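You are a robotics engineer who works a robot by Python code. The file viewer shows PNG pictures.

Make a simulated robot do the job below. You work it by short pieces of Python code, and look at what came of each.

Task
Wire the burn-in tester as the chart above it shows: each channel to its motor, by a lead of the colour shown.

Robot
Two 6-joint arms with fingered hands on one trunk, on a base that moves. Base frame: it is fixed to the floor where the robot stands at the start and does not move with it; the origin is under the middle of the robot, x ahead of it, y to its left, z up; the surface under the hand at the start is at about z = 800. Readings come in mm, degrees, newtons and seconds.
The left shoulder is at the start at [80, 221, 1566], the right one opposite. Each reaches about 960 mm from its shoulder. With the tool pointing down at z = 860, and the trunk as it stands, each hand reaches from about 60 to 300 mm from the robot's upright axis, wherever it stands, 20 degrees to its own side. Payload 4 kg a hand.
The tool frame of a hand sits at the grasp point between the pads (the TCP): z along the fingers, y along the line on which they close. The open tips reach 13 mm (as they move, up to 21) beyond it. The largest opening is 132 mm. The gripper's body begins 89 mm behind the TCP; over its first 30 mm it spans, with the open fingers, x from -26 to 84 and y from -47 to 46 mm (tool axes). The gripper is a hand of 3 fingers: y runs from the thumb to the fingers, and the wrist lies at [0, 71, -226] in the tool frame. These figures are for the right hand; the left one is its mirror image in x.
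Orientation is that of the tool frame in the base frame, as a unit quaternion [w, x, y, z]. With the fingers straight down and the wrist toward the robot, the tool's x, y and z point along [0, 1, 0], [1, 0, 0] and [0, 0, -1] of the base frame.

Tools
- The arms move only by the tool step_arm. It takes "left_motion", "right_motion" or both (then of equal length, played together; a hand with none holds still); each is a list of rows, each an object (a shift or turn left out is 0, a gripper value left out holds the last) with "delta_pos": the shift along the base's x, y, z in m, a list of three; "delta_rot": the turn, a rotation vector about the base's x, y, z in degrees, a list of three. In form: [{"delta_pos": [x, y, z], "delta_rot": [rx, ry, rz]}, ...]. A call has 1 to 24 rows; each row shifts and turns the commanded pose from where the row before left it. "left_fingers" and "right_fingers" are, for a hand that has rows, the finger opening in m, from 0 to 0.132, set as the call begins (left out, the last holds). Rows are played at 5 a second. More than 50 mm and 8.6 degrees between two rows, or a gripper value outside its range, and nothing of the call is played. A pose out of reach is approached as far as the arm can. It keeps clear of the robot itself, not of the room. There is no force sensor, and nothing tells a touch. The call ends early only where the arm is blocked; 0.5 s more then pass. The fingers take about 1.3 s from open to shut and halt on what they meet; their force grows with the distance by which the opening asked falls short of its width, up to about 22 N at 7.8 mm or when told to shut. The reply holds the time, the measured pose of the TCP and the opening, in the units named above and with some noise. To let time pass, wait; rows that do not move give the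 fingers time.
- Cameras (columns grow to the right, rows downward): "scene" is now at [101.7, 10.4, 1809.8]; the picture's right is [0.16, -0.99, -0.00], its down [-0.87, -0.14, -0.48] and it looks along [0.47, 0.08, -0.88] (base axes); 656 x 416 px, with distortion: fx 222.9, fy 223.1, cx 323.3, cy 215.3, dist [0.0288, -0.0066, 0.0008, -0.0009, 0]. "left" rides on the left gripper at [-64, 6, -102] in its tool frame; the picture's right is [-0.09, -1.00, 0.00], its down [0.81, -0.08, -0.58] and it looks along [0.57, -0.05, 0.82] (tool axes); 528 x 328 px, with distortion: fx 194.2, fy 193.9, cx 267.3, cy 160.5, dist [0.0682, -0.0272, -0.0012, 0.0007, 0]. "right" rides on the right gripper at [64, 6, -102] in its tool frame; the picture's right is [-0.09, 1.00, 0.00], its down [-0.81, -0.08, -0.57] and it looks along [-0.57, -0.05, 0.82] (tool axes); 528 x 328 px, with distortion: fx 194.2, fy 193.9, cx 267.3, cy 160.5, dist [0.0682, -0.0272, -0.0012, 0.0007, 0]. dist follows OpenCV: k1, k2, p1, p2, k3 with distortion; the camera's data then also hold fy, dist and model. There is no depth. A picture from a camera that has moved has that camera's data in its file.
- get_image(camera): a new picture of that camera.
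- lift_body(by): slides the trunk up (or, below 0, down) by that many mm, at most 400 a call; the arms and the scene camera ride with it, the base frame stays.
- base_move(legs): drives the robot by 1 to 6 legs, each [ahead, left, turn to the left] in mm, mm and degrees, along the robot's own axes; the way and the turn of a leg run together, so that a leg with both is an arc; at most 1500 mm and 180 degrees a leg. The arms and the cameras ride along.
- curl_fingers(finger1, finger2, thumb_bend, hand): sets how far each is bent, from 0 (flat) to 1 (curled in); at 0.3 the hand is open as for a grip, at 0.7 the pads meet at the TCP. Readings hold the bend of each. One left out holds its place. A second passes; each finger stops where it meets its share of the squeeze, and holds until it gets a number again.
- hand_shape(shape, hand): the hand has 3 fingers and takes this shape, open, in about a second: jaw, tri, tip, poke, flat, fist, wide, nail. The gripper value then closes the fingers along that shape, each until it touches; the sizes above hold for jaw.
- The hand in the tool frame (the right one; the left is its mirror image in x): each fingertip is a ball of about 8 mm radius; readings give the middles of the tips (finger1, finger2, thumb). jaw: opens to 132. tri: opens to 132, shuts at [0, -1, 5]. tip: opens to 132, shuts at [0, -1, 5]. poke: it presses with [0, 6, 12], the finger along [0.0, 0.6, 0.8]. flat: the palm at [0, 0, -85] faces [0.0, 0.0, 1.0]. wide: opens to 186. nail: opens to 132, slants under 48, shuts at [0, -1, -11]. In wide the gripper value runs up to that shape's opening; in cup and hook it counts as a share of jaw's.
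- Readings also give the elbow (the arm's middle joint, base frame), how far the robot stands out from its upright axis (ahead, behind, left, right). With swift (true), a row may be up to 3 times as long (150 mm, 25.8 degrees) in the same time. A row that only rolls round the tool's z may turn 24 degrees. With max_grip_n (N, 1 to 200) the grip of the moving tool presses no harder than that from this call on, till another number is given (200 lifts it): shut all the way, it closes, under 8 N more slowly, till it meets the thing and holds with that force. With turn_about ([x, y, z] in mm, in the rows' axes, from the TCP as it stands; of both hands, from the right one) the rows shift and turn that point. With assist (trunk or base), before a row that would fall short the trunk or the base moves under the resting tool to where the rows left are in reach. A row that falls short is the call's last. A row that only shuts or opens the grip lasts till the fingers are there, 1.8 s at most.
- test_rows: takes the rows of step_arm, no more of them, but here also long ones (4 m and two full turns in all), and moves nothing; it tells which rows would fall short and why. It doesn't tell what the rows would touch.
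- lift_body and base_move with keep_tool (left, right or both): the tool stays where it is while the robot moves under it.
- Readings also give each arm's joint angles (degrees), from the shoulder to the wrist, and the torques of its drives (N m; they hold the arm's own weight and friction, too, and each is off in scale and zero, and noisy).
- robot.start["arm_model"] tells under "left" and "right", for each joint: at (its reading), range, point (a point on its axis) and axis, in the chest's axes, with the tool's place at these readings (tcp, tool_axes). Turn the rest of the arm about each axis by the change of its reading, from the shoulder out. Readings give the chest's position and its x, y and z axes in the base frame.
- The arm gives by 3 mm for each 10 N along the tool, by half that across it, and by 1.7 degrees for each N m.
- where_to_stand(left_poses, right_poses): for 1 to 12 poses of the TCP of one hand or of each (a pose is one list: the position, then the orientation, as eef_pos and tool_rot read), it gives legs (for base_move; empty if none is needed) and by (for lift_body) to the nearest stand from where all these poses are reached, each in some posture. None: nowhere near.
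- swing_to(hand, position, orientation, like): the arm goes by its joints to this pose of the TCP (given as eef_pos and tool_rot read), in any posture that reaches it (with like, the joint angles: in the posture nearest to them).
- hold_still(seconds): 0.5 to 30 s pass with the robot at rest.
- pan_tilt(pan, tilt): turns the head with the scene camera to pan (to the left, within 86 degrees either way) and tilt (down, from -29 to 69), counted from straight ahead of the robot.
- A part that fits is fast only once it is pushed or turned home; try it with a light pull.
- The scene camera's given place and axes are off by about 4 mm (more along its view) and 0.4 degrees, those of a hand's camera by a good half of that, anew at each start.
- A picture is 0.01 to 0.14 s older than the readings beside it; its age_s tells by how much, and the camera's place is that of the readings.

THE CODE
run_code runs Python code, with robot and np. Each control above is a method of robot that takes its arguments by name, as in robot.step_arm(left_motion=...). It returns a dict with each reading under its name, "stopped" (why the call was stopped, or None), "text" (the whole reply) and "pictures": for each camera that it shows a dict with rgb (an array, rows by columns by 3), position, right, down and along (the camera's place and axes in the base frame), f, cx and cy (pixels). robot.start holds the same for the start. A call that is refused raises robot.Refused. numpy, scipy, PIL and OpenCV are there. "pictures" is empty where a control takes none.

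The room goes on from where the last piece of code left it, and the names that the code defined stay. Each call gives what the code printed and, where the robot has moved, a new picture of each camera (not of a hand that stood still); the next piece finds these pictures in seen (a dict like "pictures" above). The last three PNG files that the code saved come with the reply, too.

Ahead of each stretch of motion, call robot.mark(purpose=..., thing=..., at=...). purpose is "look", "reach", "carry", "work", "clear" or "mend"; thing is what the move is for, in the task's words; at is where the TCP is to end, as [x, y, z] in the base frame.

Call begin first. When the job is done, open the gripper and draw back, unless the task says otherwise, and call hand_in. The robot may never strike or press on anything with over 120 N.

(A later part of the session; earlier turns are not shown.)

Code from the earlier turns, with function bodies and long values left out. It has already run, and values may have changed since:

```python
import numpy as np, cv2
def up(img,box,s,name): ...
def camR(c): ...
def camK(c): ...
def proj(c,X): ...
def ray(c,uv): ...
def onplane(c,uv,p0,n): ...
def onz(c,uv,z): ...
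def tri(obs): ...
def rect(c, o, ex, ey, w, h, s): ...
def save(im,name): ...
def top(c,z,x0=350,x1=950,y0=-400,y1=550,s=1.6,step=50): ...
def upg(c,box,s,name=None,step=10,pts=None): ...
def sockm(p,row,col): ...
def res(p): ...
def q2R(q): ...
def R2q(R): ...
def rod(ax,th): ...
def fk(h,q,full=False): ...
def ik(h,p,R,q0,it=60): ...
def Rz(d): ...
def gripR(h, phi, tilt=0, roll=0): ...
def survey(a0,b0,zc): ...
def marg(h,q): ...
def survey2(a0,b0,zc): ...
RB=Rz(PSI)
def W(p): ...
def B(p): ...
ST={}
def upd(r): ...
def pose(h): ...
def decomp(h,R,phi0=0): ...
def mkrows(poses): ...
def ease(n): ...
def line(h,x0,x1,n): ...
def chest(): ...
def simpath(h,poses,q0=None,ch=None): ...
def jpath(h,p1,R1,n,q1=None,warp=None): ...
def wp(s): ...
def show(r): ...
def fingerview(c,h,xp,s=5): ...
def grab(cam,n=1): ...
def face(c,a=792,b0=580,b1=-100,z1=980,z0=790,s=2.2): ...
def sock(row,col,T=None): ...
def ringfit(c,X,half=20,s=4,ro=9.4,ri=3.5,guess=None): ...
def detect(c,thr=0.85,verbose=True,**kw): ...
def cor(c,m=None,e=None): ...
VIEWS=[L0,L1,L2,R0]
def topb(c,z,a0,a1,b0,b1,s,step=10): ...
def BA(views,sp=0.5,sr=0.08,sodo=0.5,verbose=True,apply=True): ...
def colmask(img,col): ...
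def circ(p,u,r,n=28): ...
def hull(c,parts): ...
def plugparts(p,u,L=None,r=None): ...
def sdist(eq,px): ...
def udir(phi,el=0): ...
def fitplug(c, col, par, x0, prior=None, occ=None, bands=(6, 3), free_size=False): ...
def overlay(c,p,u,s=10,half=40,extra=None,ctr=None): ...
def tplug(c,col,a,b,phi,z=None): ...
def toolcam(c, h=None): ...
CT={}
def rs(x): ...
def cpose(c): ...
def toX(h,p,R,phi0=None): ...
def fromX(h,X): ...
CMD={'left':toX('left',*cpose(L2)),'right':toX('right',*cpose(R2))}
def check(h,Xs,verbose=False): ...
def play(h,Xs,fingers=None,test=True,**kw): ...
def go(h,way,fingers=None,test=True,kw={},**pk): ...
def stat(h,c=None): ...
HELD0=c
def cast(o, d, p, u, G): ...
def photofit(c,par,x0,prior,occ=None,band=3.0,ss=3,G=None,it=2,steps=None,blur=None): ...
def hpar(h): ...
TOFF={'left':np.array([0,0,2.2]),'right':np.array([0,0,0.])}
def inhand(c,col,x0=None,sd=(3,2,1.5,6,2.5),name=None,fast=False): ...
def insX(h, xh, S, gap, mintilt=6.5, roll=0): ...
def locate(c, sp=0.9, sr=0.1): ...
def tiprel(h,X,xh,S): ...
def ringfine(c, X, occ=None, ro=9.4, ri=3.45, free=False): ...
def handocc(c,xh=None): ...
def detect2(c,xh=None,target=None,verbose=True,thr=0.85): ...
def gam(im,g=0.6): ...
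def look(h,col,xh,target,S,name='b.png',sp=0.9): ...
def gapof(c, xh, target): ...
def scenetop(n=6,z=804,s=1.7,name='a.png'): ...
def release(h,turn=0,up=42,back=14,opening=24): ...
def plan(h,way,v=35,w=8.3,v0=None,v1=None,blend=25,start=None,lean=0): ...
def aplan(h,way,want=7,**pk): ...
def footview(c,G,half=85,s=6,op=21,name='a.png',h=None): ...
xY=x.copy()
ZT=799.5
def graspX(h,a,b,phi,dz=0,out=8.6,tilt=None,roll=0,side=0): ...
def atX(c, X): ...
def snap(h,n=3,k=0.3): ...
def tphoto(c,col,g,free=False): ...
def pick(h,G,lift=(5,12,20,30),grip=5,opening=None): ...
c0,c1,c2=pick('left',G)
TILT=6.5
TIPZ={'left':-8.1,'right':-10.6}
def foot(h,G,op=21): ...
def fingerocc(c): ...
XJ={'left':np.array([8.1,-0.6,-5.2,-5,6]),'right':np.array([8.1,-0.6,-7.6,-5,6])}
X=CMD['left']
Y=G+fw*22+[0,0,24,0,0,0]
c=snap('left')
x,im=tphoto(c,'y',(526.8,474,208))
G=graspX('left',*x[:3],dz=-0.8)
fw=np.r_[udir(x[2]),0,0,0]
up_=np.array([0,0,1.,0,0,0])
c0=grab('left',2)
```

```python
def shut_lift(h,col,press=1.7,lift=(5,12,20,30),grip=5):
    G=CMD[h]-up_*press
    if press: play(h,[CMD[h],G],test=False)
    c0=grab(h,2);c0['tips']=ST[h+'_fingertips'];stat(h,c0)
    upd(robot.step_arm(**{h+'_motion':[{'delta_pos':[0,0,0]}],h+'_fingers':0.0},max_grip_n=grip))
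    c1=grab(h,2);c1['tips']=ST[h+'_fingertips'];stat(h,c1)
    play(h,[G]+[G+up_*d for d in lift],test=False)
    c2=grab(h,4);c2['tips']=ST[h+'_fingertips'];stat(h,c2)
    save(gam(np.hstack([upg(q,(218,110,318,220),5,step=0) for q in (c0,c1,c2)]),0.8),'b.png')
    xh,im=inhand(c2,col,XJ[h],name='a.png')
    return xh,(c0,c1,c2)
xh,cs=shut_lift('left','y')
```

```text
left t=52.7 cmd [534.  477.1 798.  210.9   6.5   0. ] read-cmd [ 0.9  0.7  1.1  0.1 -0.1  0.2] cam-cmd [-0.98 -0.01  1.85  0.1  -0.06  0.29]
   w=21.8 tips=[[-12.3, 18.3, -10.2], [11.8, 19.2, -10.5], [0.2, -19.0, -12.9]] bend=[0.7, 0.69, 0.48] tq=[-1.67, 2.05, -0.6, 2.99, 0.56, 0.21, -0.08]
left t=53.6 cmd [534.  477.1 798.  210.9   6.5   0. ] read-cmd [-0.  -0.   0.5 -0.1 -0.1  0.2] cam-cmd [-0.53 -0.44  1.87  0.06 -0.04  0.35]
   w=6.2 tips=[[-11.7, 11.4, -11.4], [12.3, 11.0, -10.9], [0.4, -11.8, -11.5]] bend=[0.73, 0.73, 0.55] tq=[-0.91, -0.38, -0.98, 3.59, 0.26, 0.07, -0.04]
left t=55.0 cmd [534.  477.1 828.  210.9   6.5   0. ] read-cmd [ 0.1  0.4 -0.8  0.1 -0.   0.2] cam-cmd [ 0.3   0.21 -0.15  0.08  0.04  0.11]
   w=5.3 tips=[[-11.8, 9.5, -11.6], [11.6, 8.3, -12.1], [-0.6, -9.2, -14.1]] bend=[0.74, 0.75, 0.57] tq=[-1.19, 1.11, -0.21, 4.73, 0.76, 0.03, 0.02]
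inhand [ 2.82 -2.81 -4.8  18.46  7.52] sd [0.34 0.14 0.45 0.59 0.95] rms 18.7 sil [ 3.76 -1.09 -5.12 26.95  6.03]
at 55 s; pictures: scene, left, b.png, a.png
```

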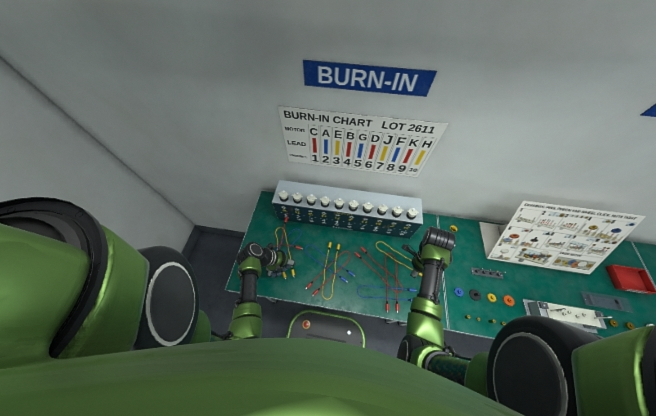

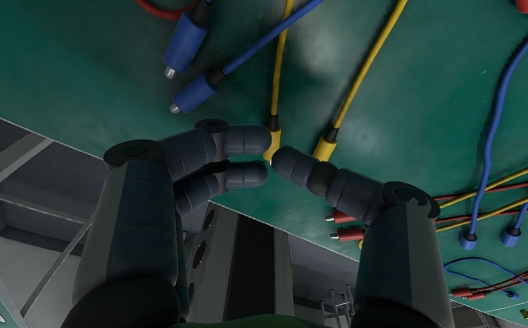

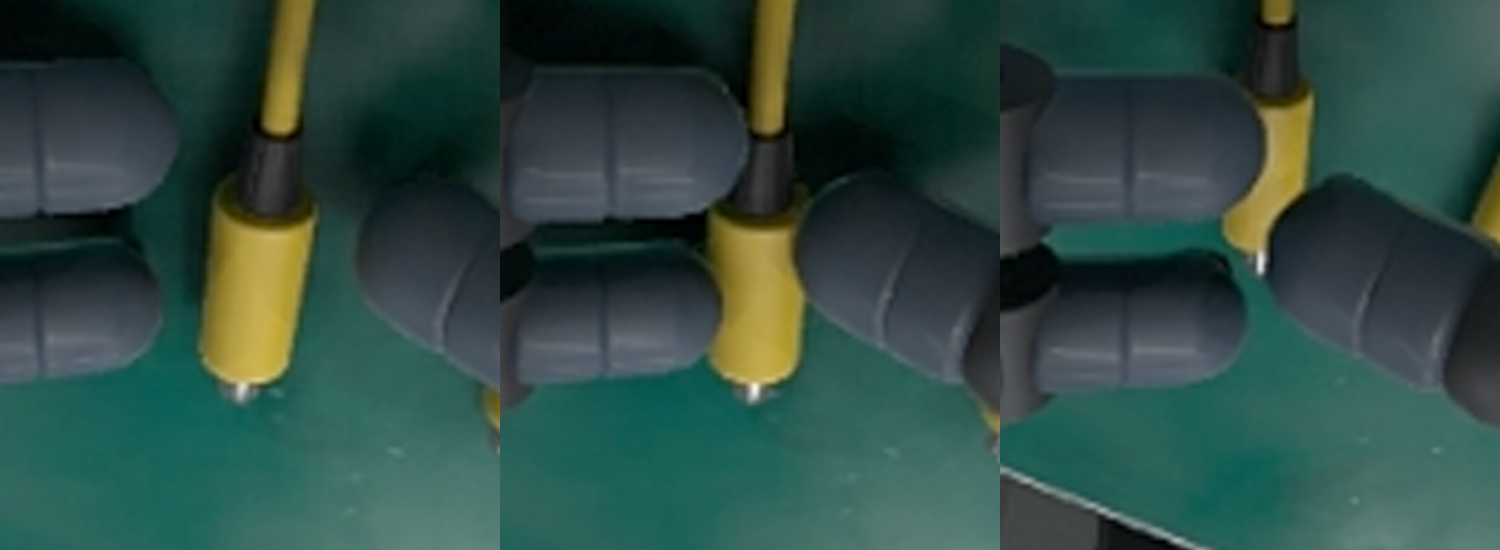

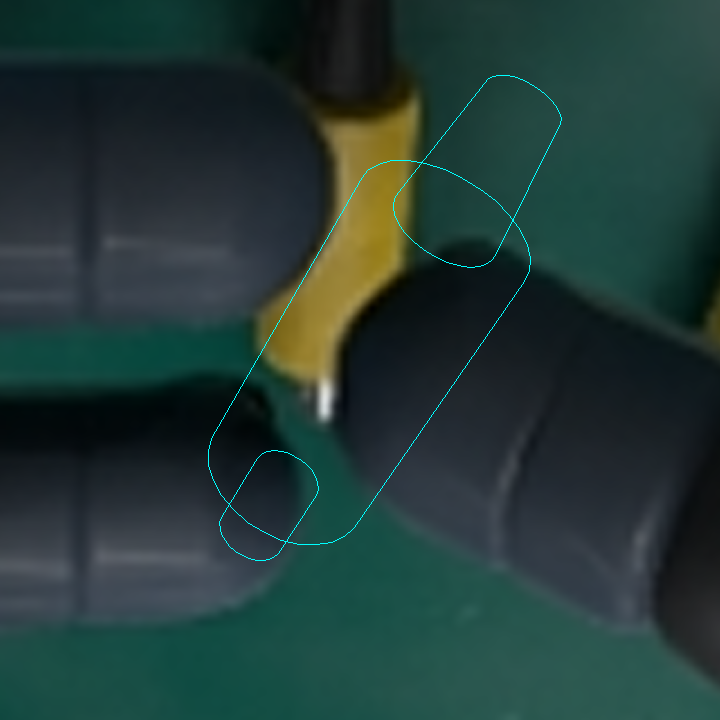

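```python
for q in cs[:2]:
    xx,im=inhand(q,'y',XJ['left'],sd=(3,2,3,8,4))
c=snap('left');x,im=tphoto(c,'y',(527.7,472,215))
save(im,'a.png')
print(x)
save(gam(np.hstack([upg(q,(238,125,300,200),11,step=0) for q in (HELD0,cs[1])]),0.6),'b.png')
```

```text
inhand [ 9.12 -0.41 -4.51  0.53  3.29] sd [0.17 0.05 0.2  0.14 0.25] rms 9.8 sil [ 9.41 -0.36 -5.12 -0.93 10.56]
inhand [ 8.32 -0.6  -5.61 -3.68  3.96] sd [0.18 0.05 0.2  0.15 0.27] rms 11.5 sil [ 8.99 -0.31 -4.92 -6.4   6.26]
left t=55.0 cmd [534.  477.1 828.  210.9   6.5   0. ] read-cmd [ 0.1  0.4 -0.8  0.1 -0.   0.2] cam-cmd [ 0.3   0.21 -0.15  0.08  0.04  0.11]
   w=5.3 tips=[[-11.8, 9.5, -11.6], [11.6, 8.3, -12.1], [-0.6, -9.2, -14.1]] bend=[0.74, 0.75, 0.57] tq=[-1.19, 1.11, -0.21, 4.73, 0.76, 0.03, 0.02]
on mat [525.86 469.42 211.2  805.51   3.24] rms 13.2 sil [526.26 468.84 207.35]
[525.86 469.42 211.2  805.51   3.24]
at 55 s; pictures: a.png, b.png
```

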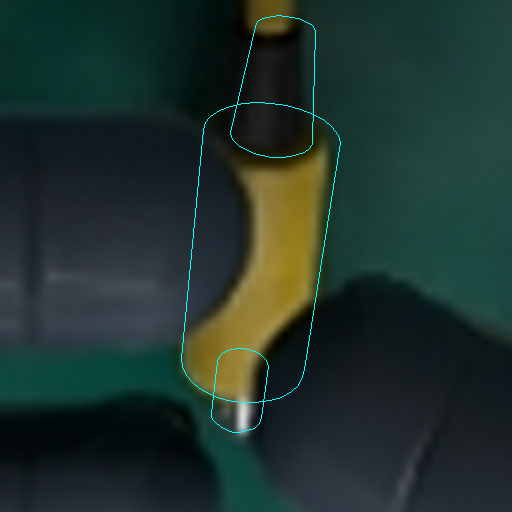

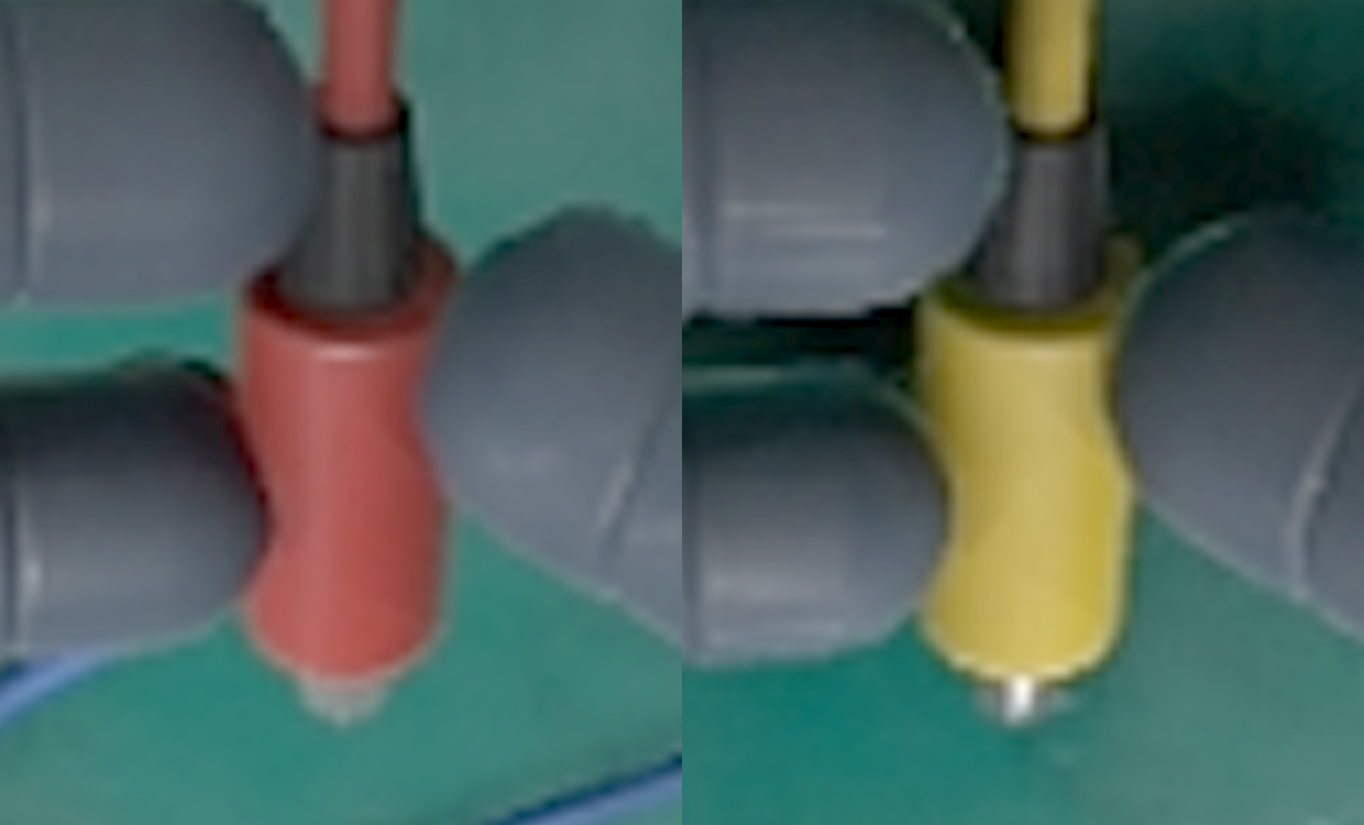

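```python
TILT=3.
G=graspX('left',525.9,469.4,211,dz=0,out=8.2);fw=np.r_[udir(211),0,0,0]
X=CMD['left']
play('left',[X,X,X+(G+up_*16-X)*0.4,G+up_*16+fw*3],fingers=21,test=False,max_grip_n=200)
c=snap('left');x,im=tphoto(c,'y',(525.9,469.4,211))
G=graspX('left',*x[:3],dz=-2.3,out=8.2)
footview(c,G,half=70)
```

```text
left t=56.7 cmd [529.7 472.4 815.7 211.    3.    0. ] read-cmd [ 0.2  1.8 -0.1 -0.1 -0.2 -0. ] cam-cmd [ 0.2   1.   -0.87 -0.13 -0.17 -0.09]
   w=20.3 tips=[[-11.8, 18.9, -10.8], [12.3, 18.2, -10.7], [-0.7, -20.2, -11.8]] bend=[0.69, 0.69, 0.48] tq=[-0.78, 0.29, -0.7, 4.63, 0.86, 0.1, -0.05]
on mat [526.22 470.22 214.28 805.53   2.95] rms 10.8 sil [526.11 470.07 214.5 ]
at 57 s; pictures: scene, left, a.png
```

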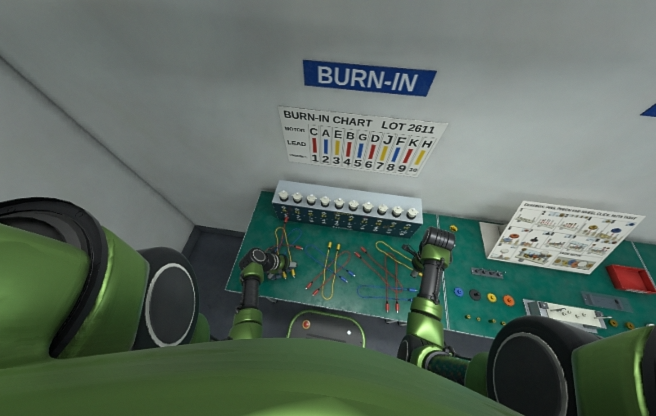

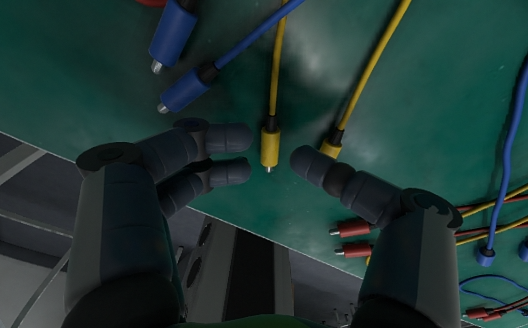

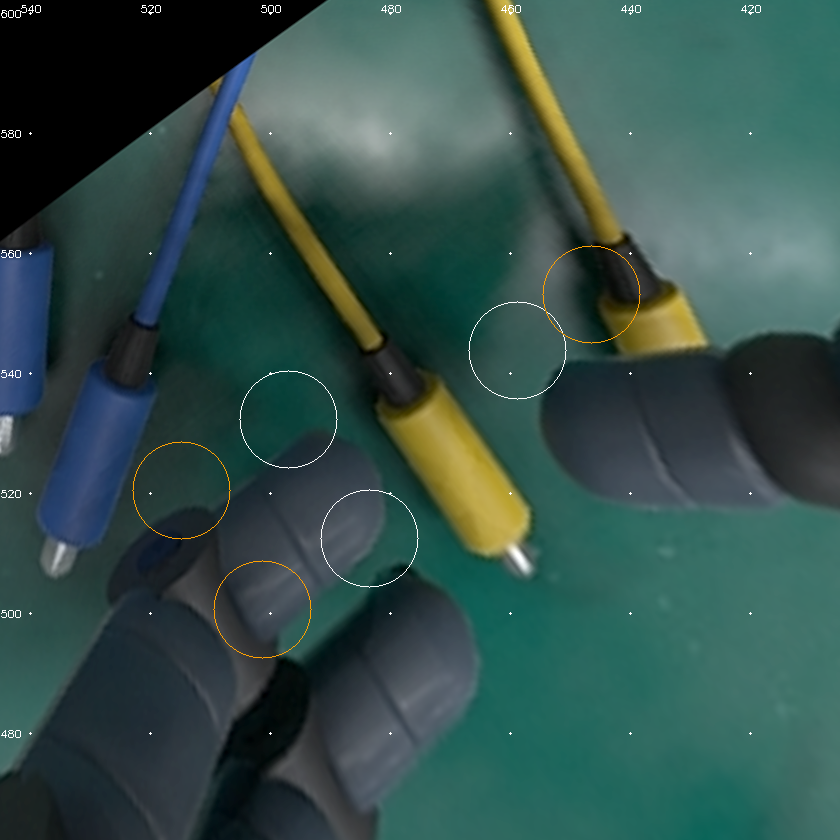

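```python
def shots(cs,name='b.png'): save(gam(np.hstack([upg(q,(228,110,308,210),6,step=0) for q in cs]),0.7),name)
def gs(h,n=3):
    c=grab(h,n);c['tips']=ST[h+'_fingertips'];stat(h,c);return c
go('left',[G+up_*10,G],v=10,v0=8,v1=4,blend=6,test=False)
c0=gs('left')
upd(robot.step_arm(left_motion=[{'delta_pos':[0,0,0]}],left_fingers=0.0,max_grip_n=14))
c1=gs('left')
play('left',[G,G+up_*4,G+up_*9],test=False)
c2=gs('left');shots((c0,c1,c2))
for q in (c0,c1,c2): xh,im=inhand(q,'y',XJ['left']*[1,1,1,1,0.5])
```

```text
left t=57.6 cmd [532.3 475.1 797.4 214.3   3.    0. ] read-cmd [-0.   0.3  2.4  0.  -0.2 -0.1] cam-cmd [ 0.5  -1.79  1.16 -0.13 -0.16  0.02]
   w=20.3 tips=[[-11.8, 18.9, -10.8], [12.3, 18.2, -10.7], [0.0, -18.4, -11.8]] bend=[0.69, 0.69, 0.48] tq=[-0.34, 1.05, 0.11, 3.05, 0.69, 0.28, -0.2]
left t=58.9 cmd [532.3 475.1 797.4 214.3   3.    0. ] read-cmd [-1.5 -0.8  0.4  0.  -0.2 -0.1] cam-cmd [ 0.66 -1.62  1.11  0.02 -0.03 -0.08]
   w=5.8 tips=[[-12.2, 9.3, -10.6], [12.0, 11.3, -10.9], [0.3, -11.2, -12.9]] bend=[0.74, 0.73, 0.56] tq=[-0.95, 0.71, -0.71, 3.65, 0.59, 0.07, -0.08]
left t=59.8 cmd [532.3 475.1 806.4 214.3   3.    0. ] read-cmd [-0.3 -1.3 -1.3 -0.1 -0.  -0.2] cam-cmd [-1.63 -1.4   0.3  -0.14 -0.03 -0.12]
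   w=5.9 tips=[[-12.2, 9.3, -10.6], [12.7, 10.3, -11.0], [0.3, -11.2, -12.9]] bend=[0.74, 0.73, 0.56] tq=[-0.96, 1.43, -0.05, 4.49, 0.74, -0.17, -0.1]
inhand [ 8.25  0.3  -5.52  0.35  0.2 ] sd [0.18 0.05 0.2  0.13 0.27] rms 10.4 sil [ 8.62  0.35 -5.3  -1.09  3.15]
inhand [ 8.58 -0.73 -6.19 -3.56  0.04] sd [0.17 0.06 0.22 0.17 0.29] rms 10.8 sil [ 9.61 -0.48 -5.17 -6.12  3.04]
inhand [ 8.83 -0.75 -5.85 -3.94 -0.58] sd [0.22 0.06 0.25 0.19 0.27] rms 11.5 sil [ 9.61 -0.75 -5.18 -4.36  3.04]
at 60 s; pictures: scene, left, b.png
```

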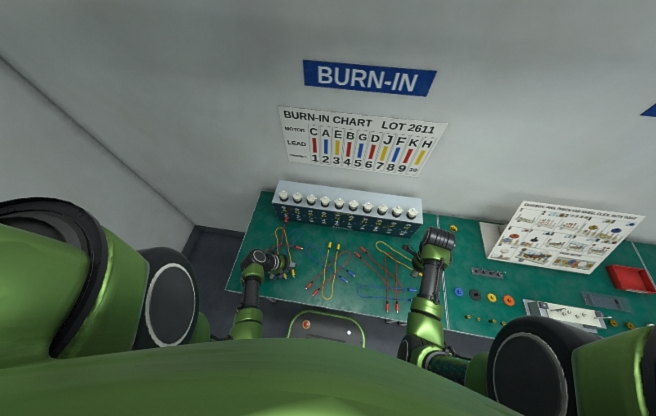

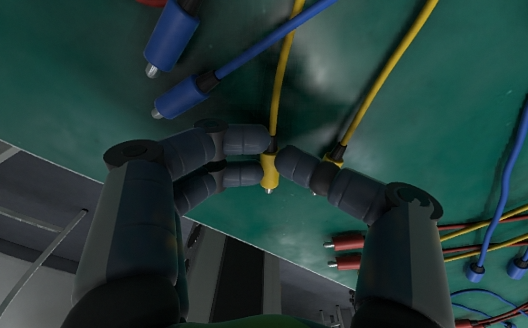

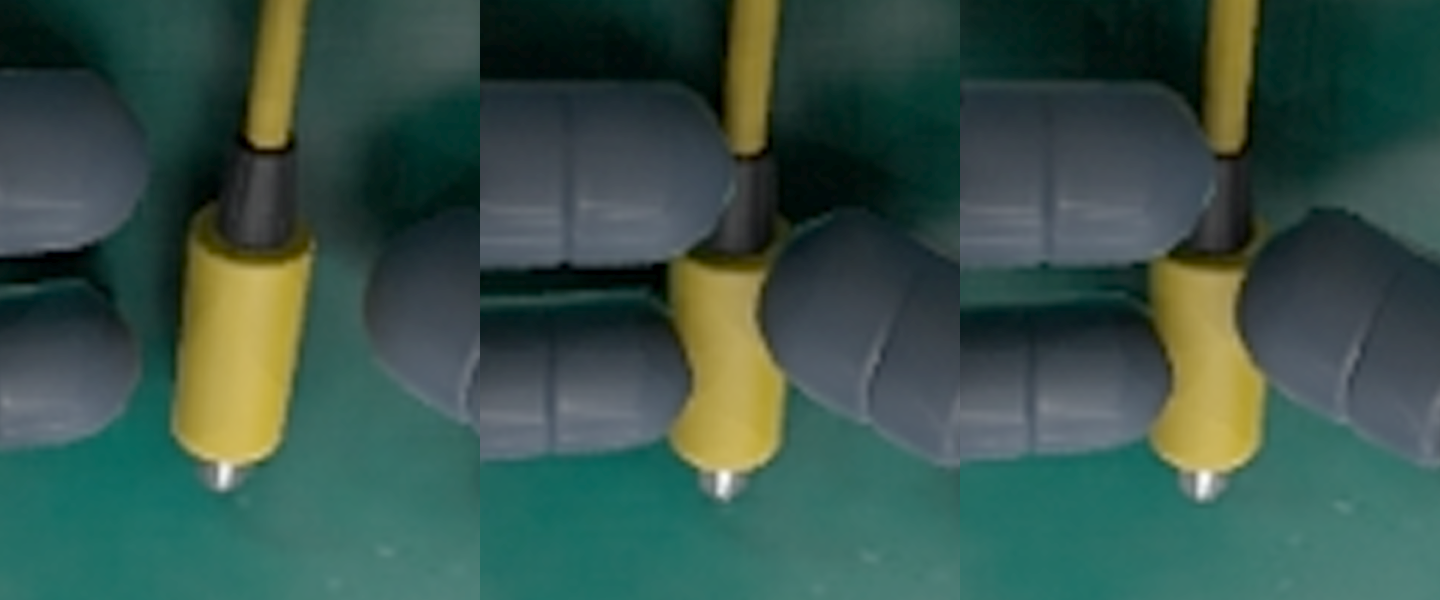

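```python
robot.mark(purpose='carry',thing='yellow lead to channel 3',at=W([772,398,832]).round().tolist())
X=CMD['left']
play('left',[X]+[X+up_*d+np.array([d*0.15,0,0,0,0,0]) for d in (6,14,24,36,48)],test=False)
c3=gs('left');shots((c2,c3))
xh,im=inhand(c3,'y',XJ['left']*[1,1,1,1,0.5])
sc=scenetop(name='c.png')
```

```text
left t=61.4 cmd [539.5 475.1 854.4 214.3   3.    0. ] read-cmd [-1.6 -0.2 -0.1 -0.1 -0.  -0.2] cam-cmd [-0.9  -1.    0.3  -0.15 -0.03 -0.1 ]
   w=5.8 tips=[[-12.2, 9.3, -10.6], [12.7, 10.3, -11.0], [0.3, -11.2, -12.9]] bend=[0.74, 0.73, 0.56] tq=[-1.45, 0.04, 0.05, 5.44, 0.8, 0.1, -0.09]
inhand [ 9.14 -0.74 -6.06 -4.56 -0.97] sd [0.22 0.05 0.25 0.16 0.4 ] rms 14.4 sil [10.   -1.05 -5.19 -3.58  3.03]
at 62 s; pictures: scene, left, b.png, c.png
```

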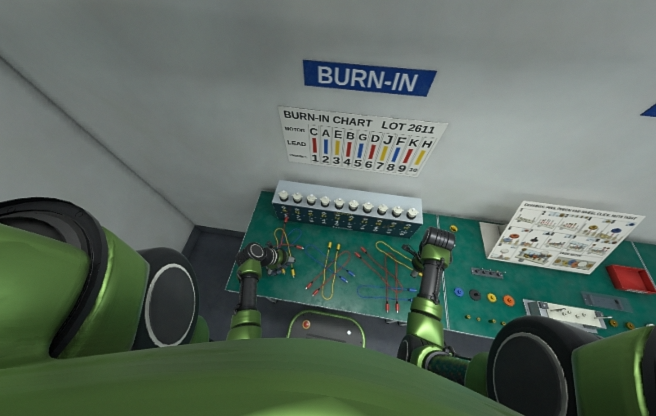

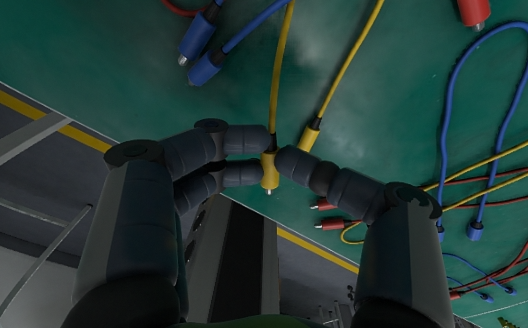

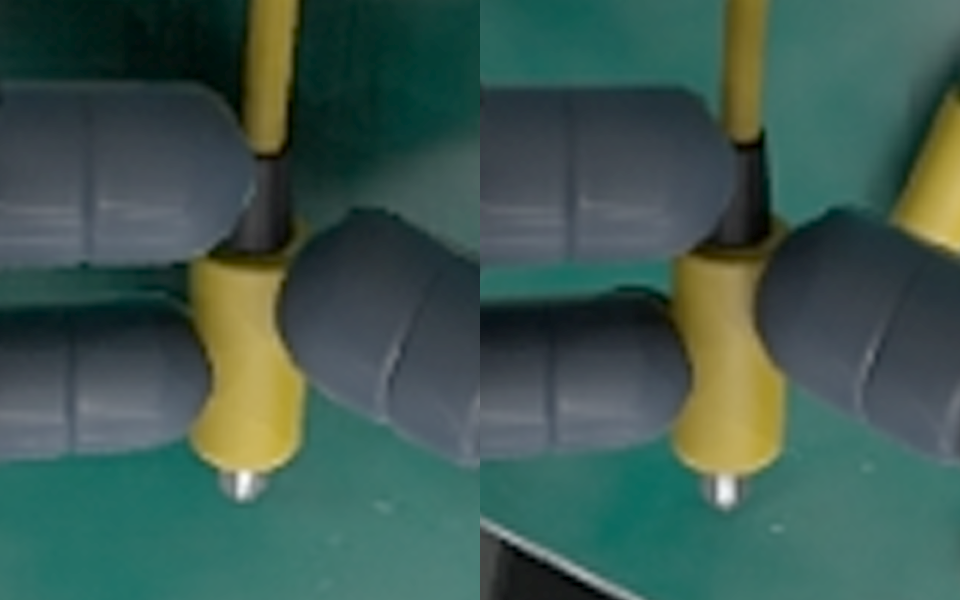

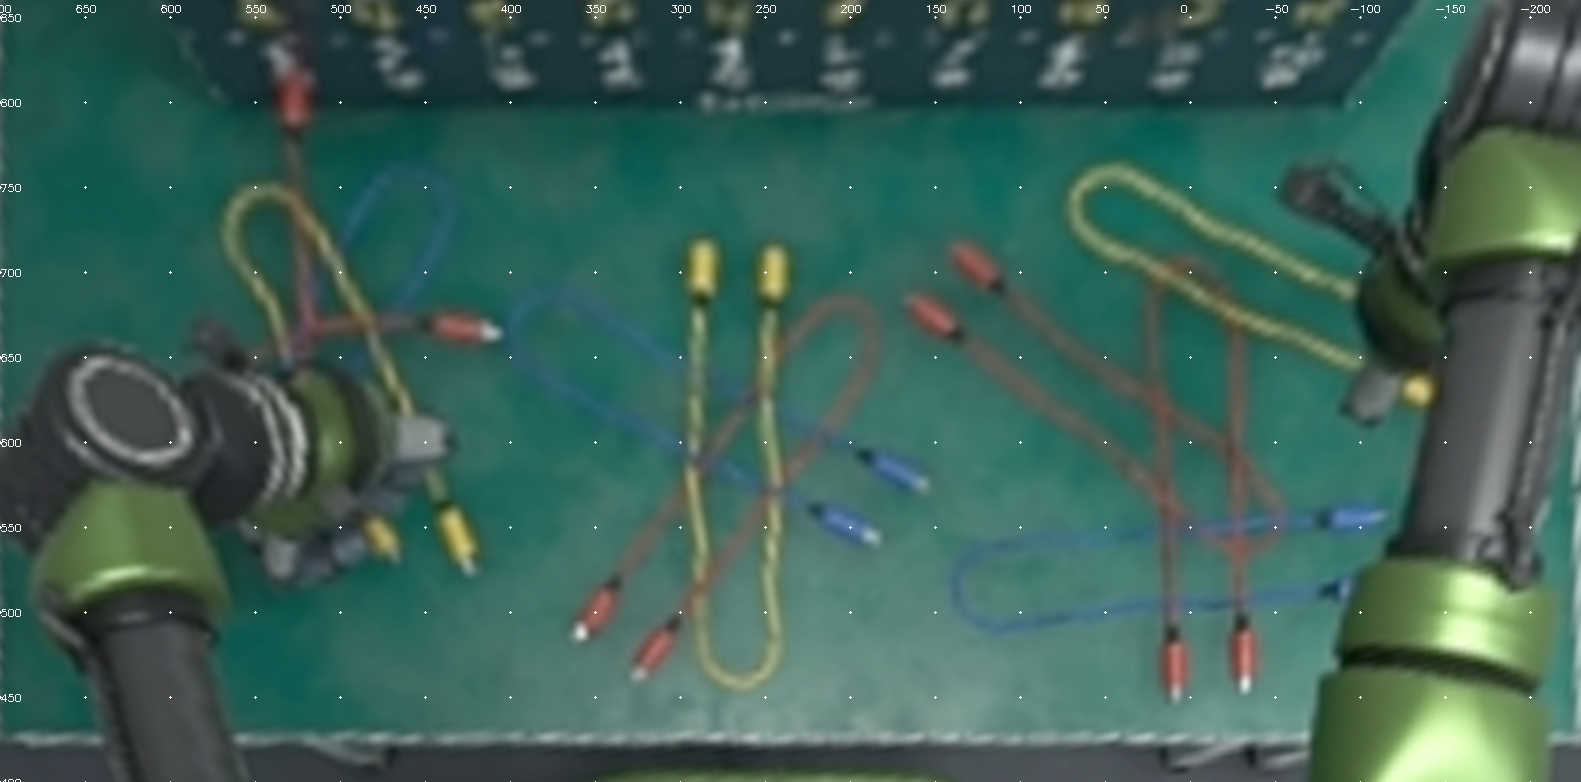

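```python
E=BA(VIEWS,sp=0.9,sr=0.1,verbose=False)
XH=np.array([9.1,-0.74,-5.8,-4.6,1.5])
S=B(sock(0,2));P=insX('left',XH,S,18,mintilt=5);print(P)
Xs=aplan('left',[[560,435,868,150,4,0],[625,395,868,75,5,0],P+[-25,-3,12,14,0,0],P],v=25,blend=45,v0=12,v1=7)
n=len(Xs)//2
play('left',Xs[:n+1],fingers=0,max_grip_n=20)
c4=gs('left');shots((c3,c4));sc=scenetop(name='c.png')
```

```text
[746.23 397.64 831.71  -4.49   5.     0.  ]
plan rows 28 lean 20 margin 12.4
left t=65.2 cmd [601.4 409.5 868.  102.2   4.6 -19.3] read-cmd [ 0.6 -0.3 -0.1 -0.1  0.1  0. ] cam-cmd [ 0.29  1.73  0.59 -0.13  0.11  0.24]
   w=0.0 tips=[[-11.6, 0.5, -13.9], [11.8, 10.8, -9.4], [-0.4, -8.3, -13.0]] bend=[0.79, 0.72, 0.59] tq=[-1.71, 4.52, -1.21, 4.7, 0.29, -0.16, -0.17]
at 65 s; pictures: scene, left, b.png, c.png
```

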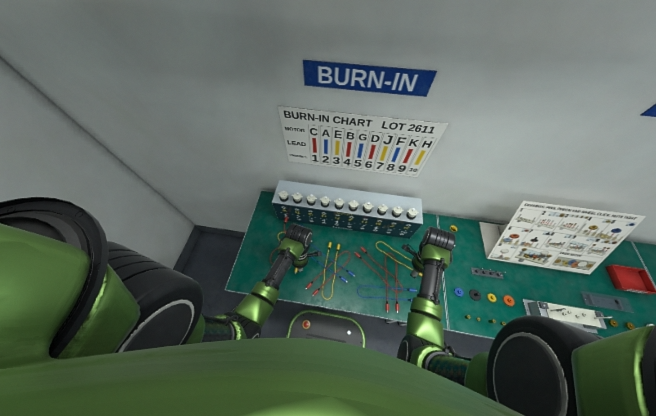

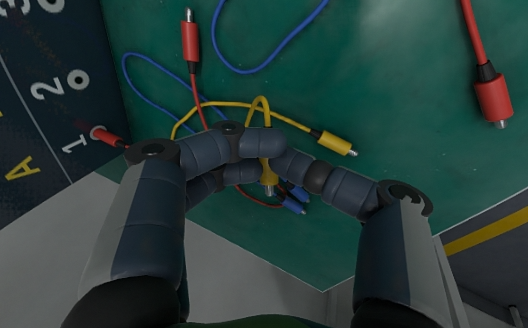

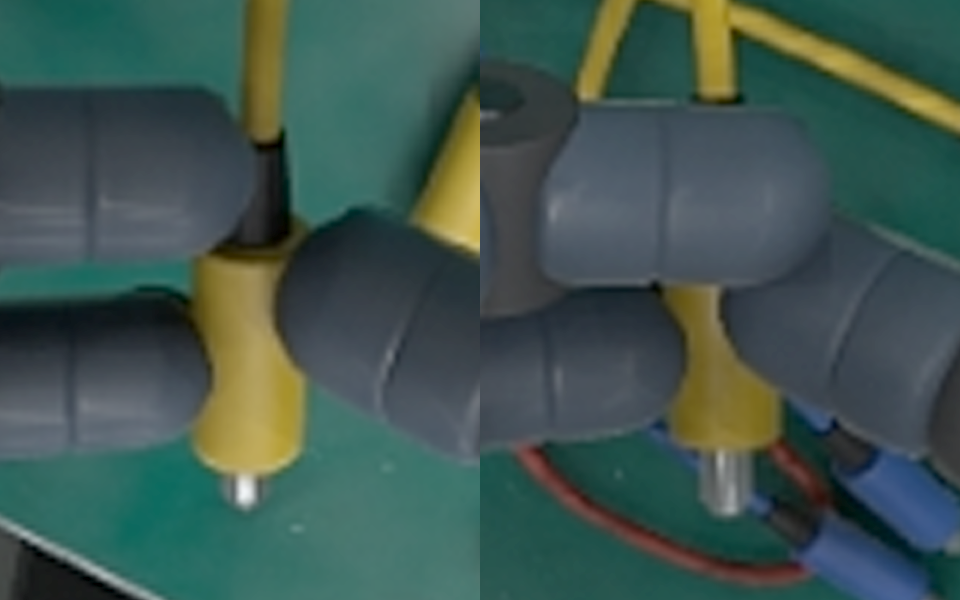

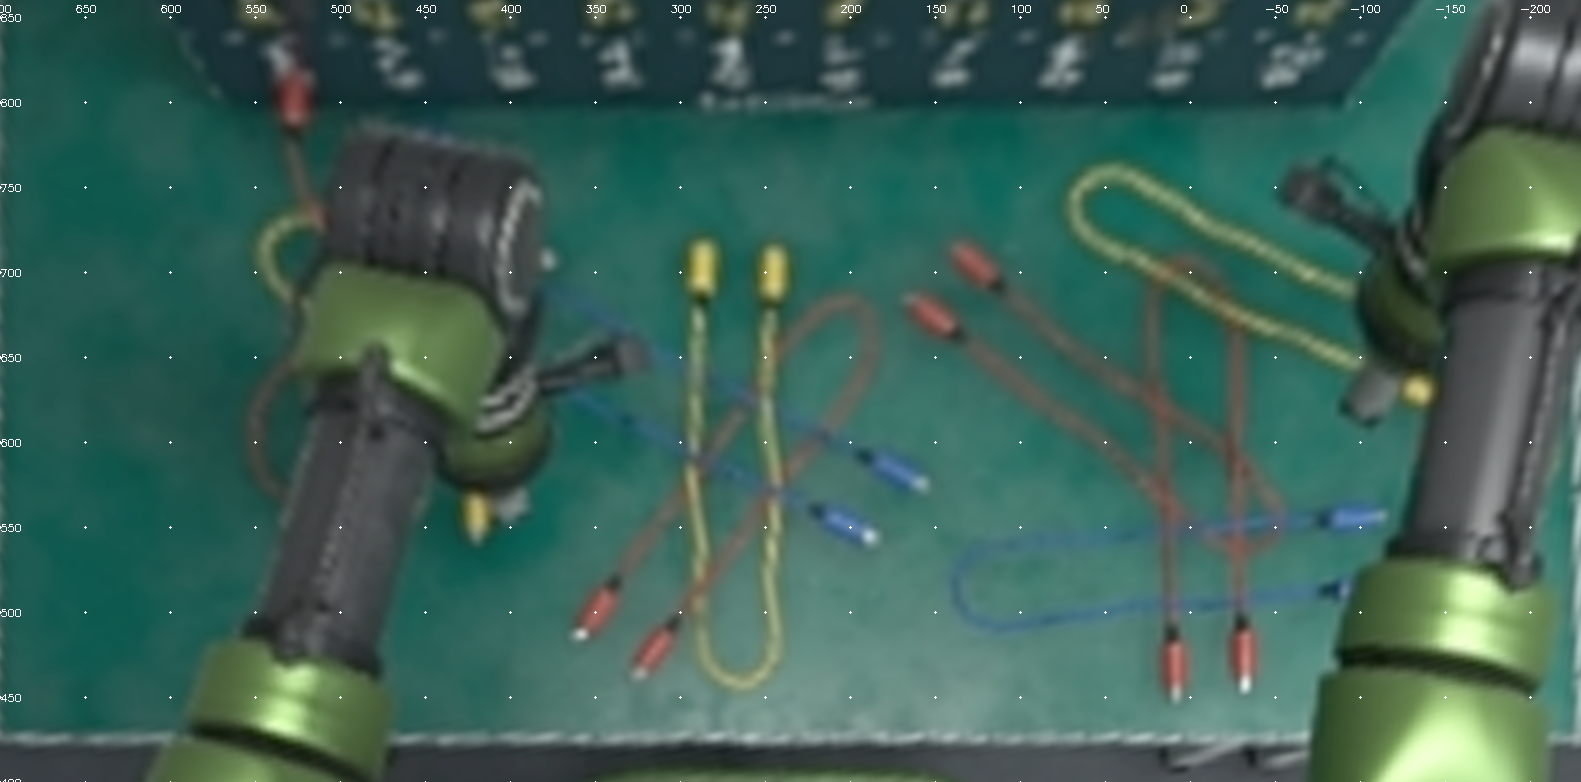

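```python
save(gam(upg(c4,(60,0,400,260),4.5,step=0),0.75),'a.png')
xh,im=inhand(c4,'y',[12,-1,-3,-8,-25],sd=(5,3,4,10,15),name='b.png')
```

```text
inhand [  9.33  -1.08  -2.2   -3.63 -34.76] sd [0.82 0.24 0.85 1.   1.41] rms 10.8 sil [  7.93  -1.07  -2.9   -0.92 -24.46]
at 65 s; pictures: a.png, b.png
```

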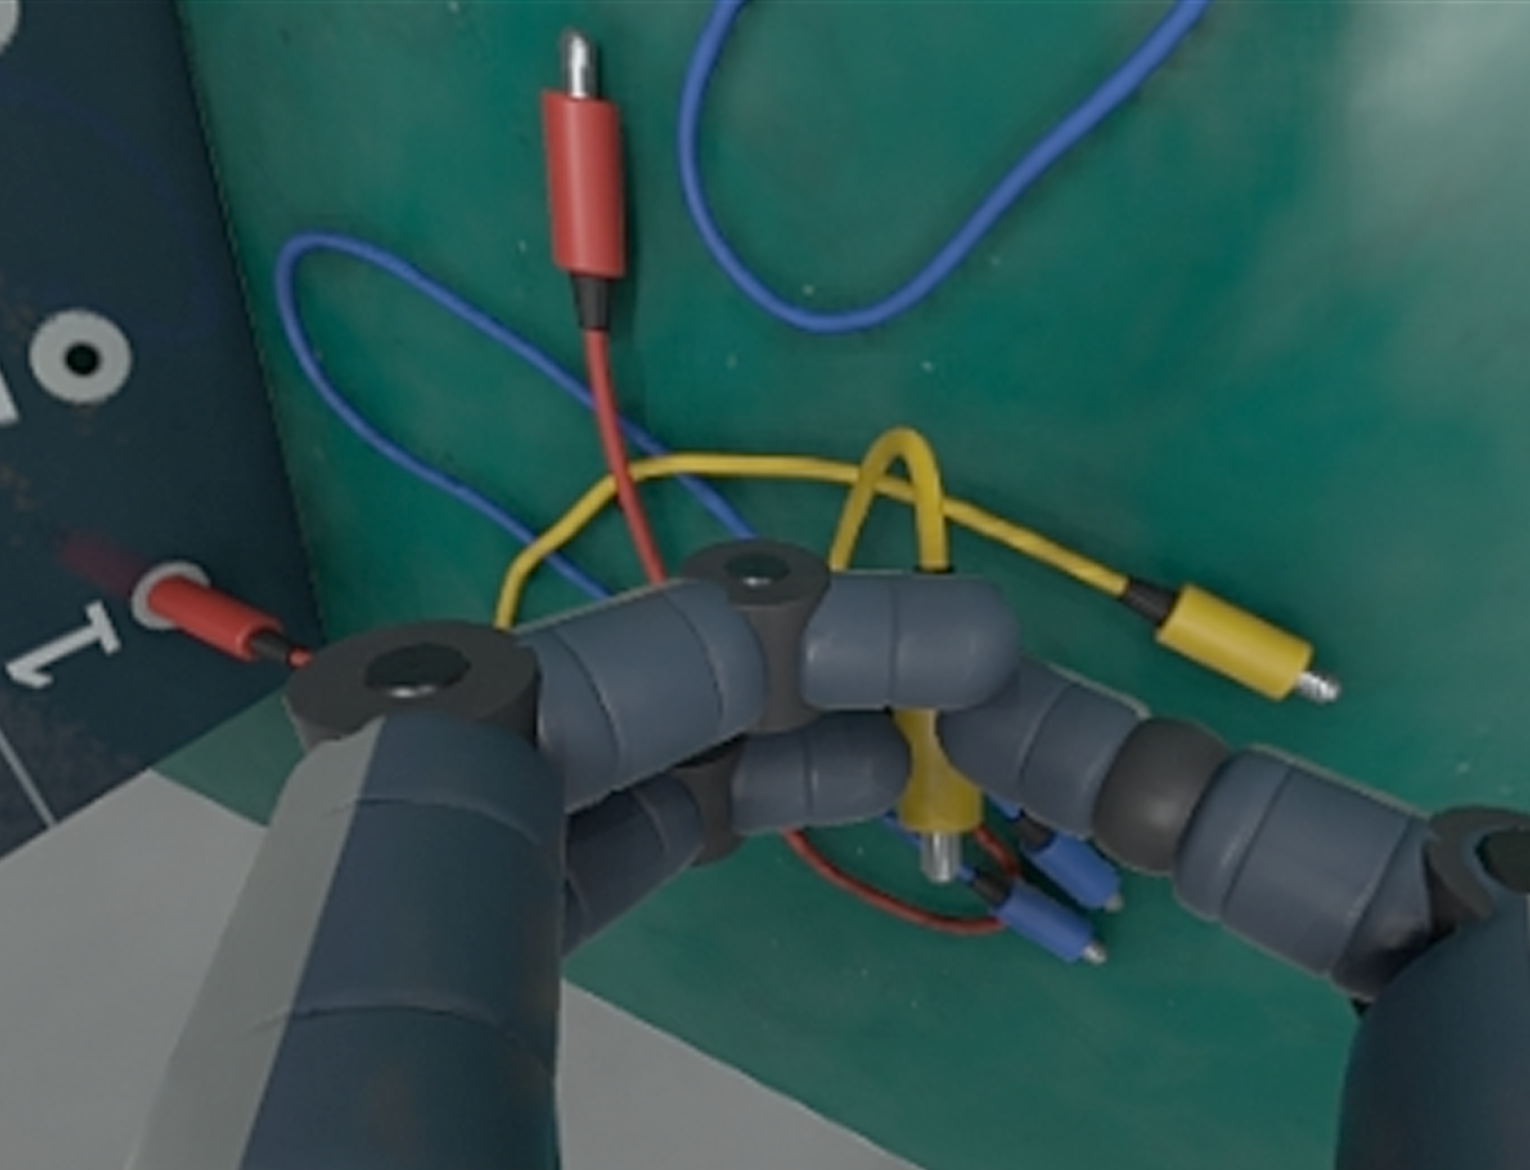

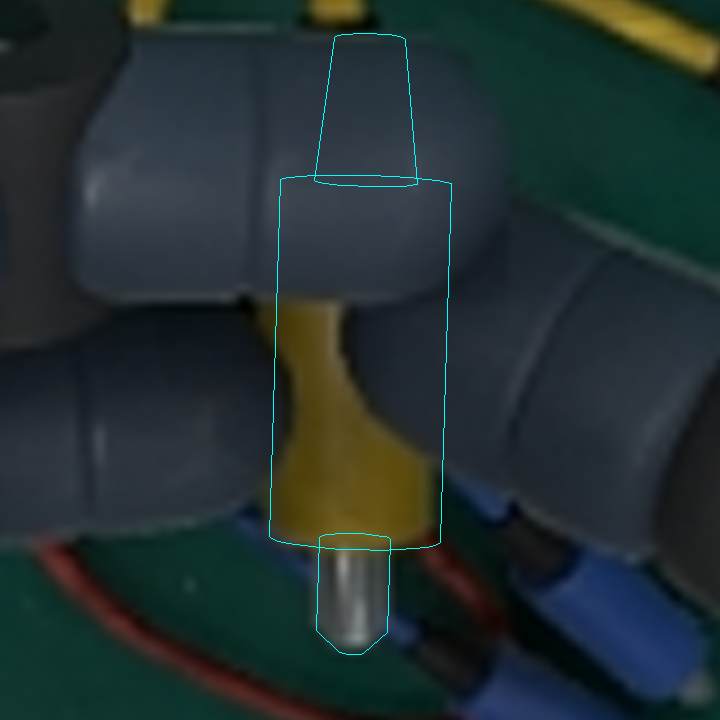

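```python
save(gam(topb(cor(c4),803,470,800,280,620,3.6,step=20),0.7),'a.png')
```

```text
at 65 s; pictures: a.png
```

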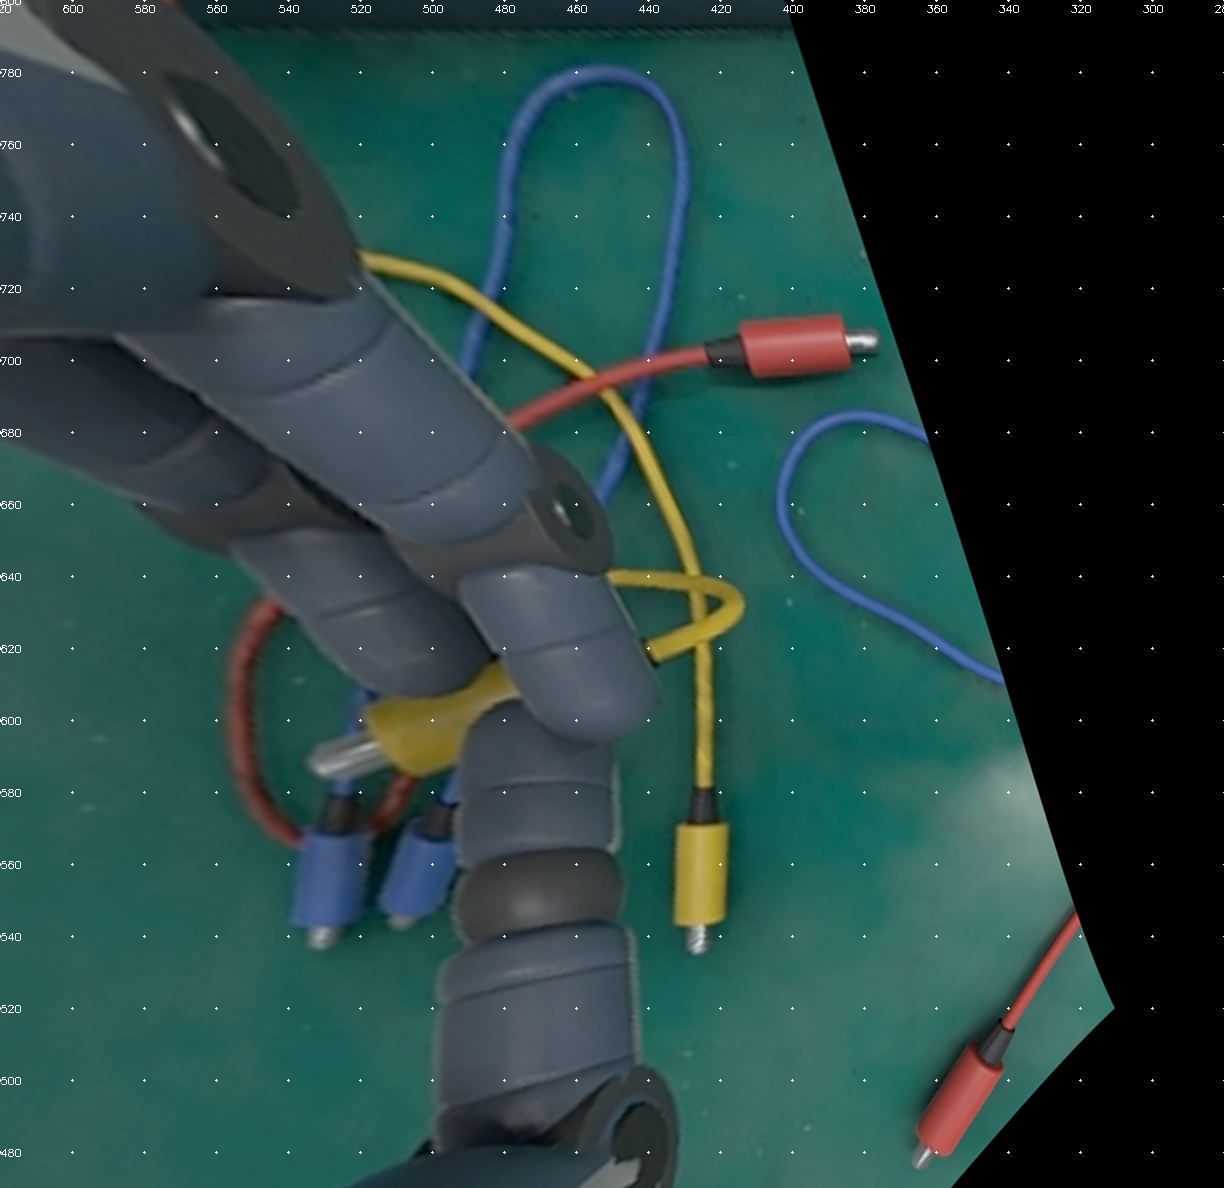

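```python
robot.mark(purpose='mend',thing='yellow lead: lay the tipped plug down to regrip',at=W([722,352,815]).round().tolist())
Xs=aplan('left',[[618,388,850,55,3,-8],[665,365,836,5,0,0],[715,354,826,-18,0,0],[722,352,816,-20,0,0]],v=16,w=6.5,blend=35,v0=8,v1=4)
play('left',Xs)
c5=gs('left');save(gam(upg(c5,(100,0,440,260),4,step=0),0.75),'a.png');sc=scenetop(name='c.png')
```

```text
plan rows 21 lean 0 margin 7.2
left t=70.4 cmd [722. 352. 816. -20.   0.   0.] read-cmd [-1.4  0.1 -0.3 -0.1  0.   0. ] cam-cmd [ 0.78 -0.97  0.82  0.03 -0.07  0.  ]
   w=0.0 tips=[[-12.1, 0.9, -13.4], [12.1, 1.5, -12.6], [-0.5, -3.7, -13.0]] bend=[0.78, 0.78, 0.62] tq=[-0.73, 12.24, -0.27, 4.25, -0.22, 0.02, -0.15]
at 73 s; pictures: scene, left, a.png, c.png
```

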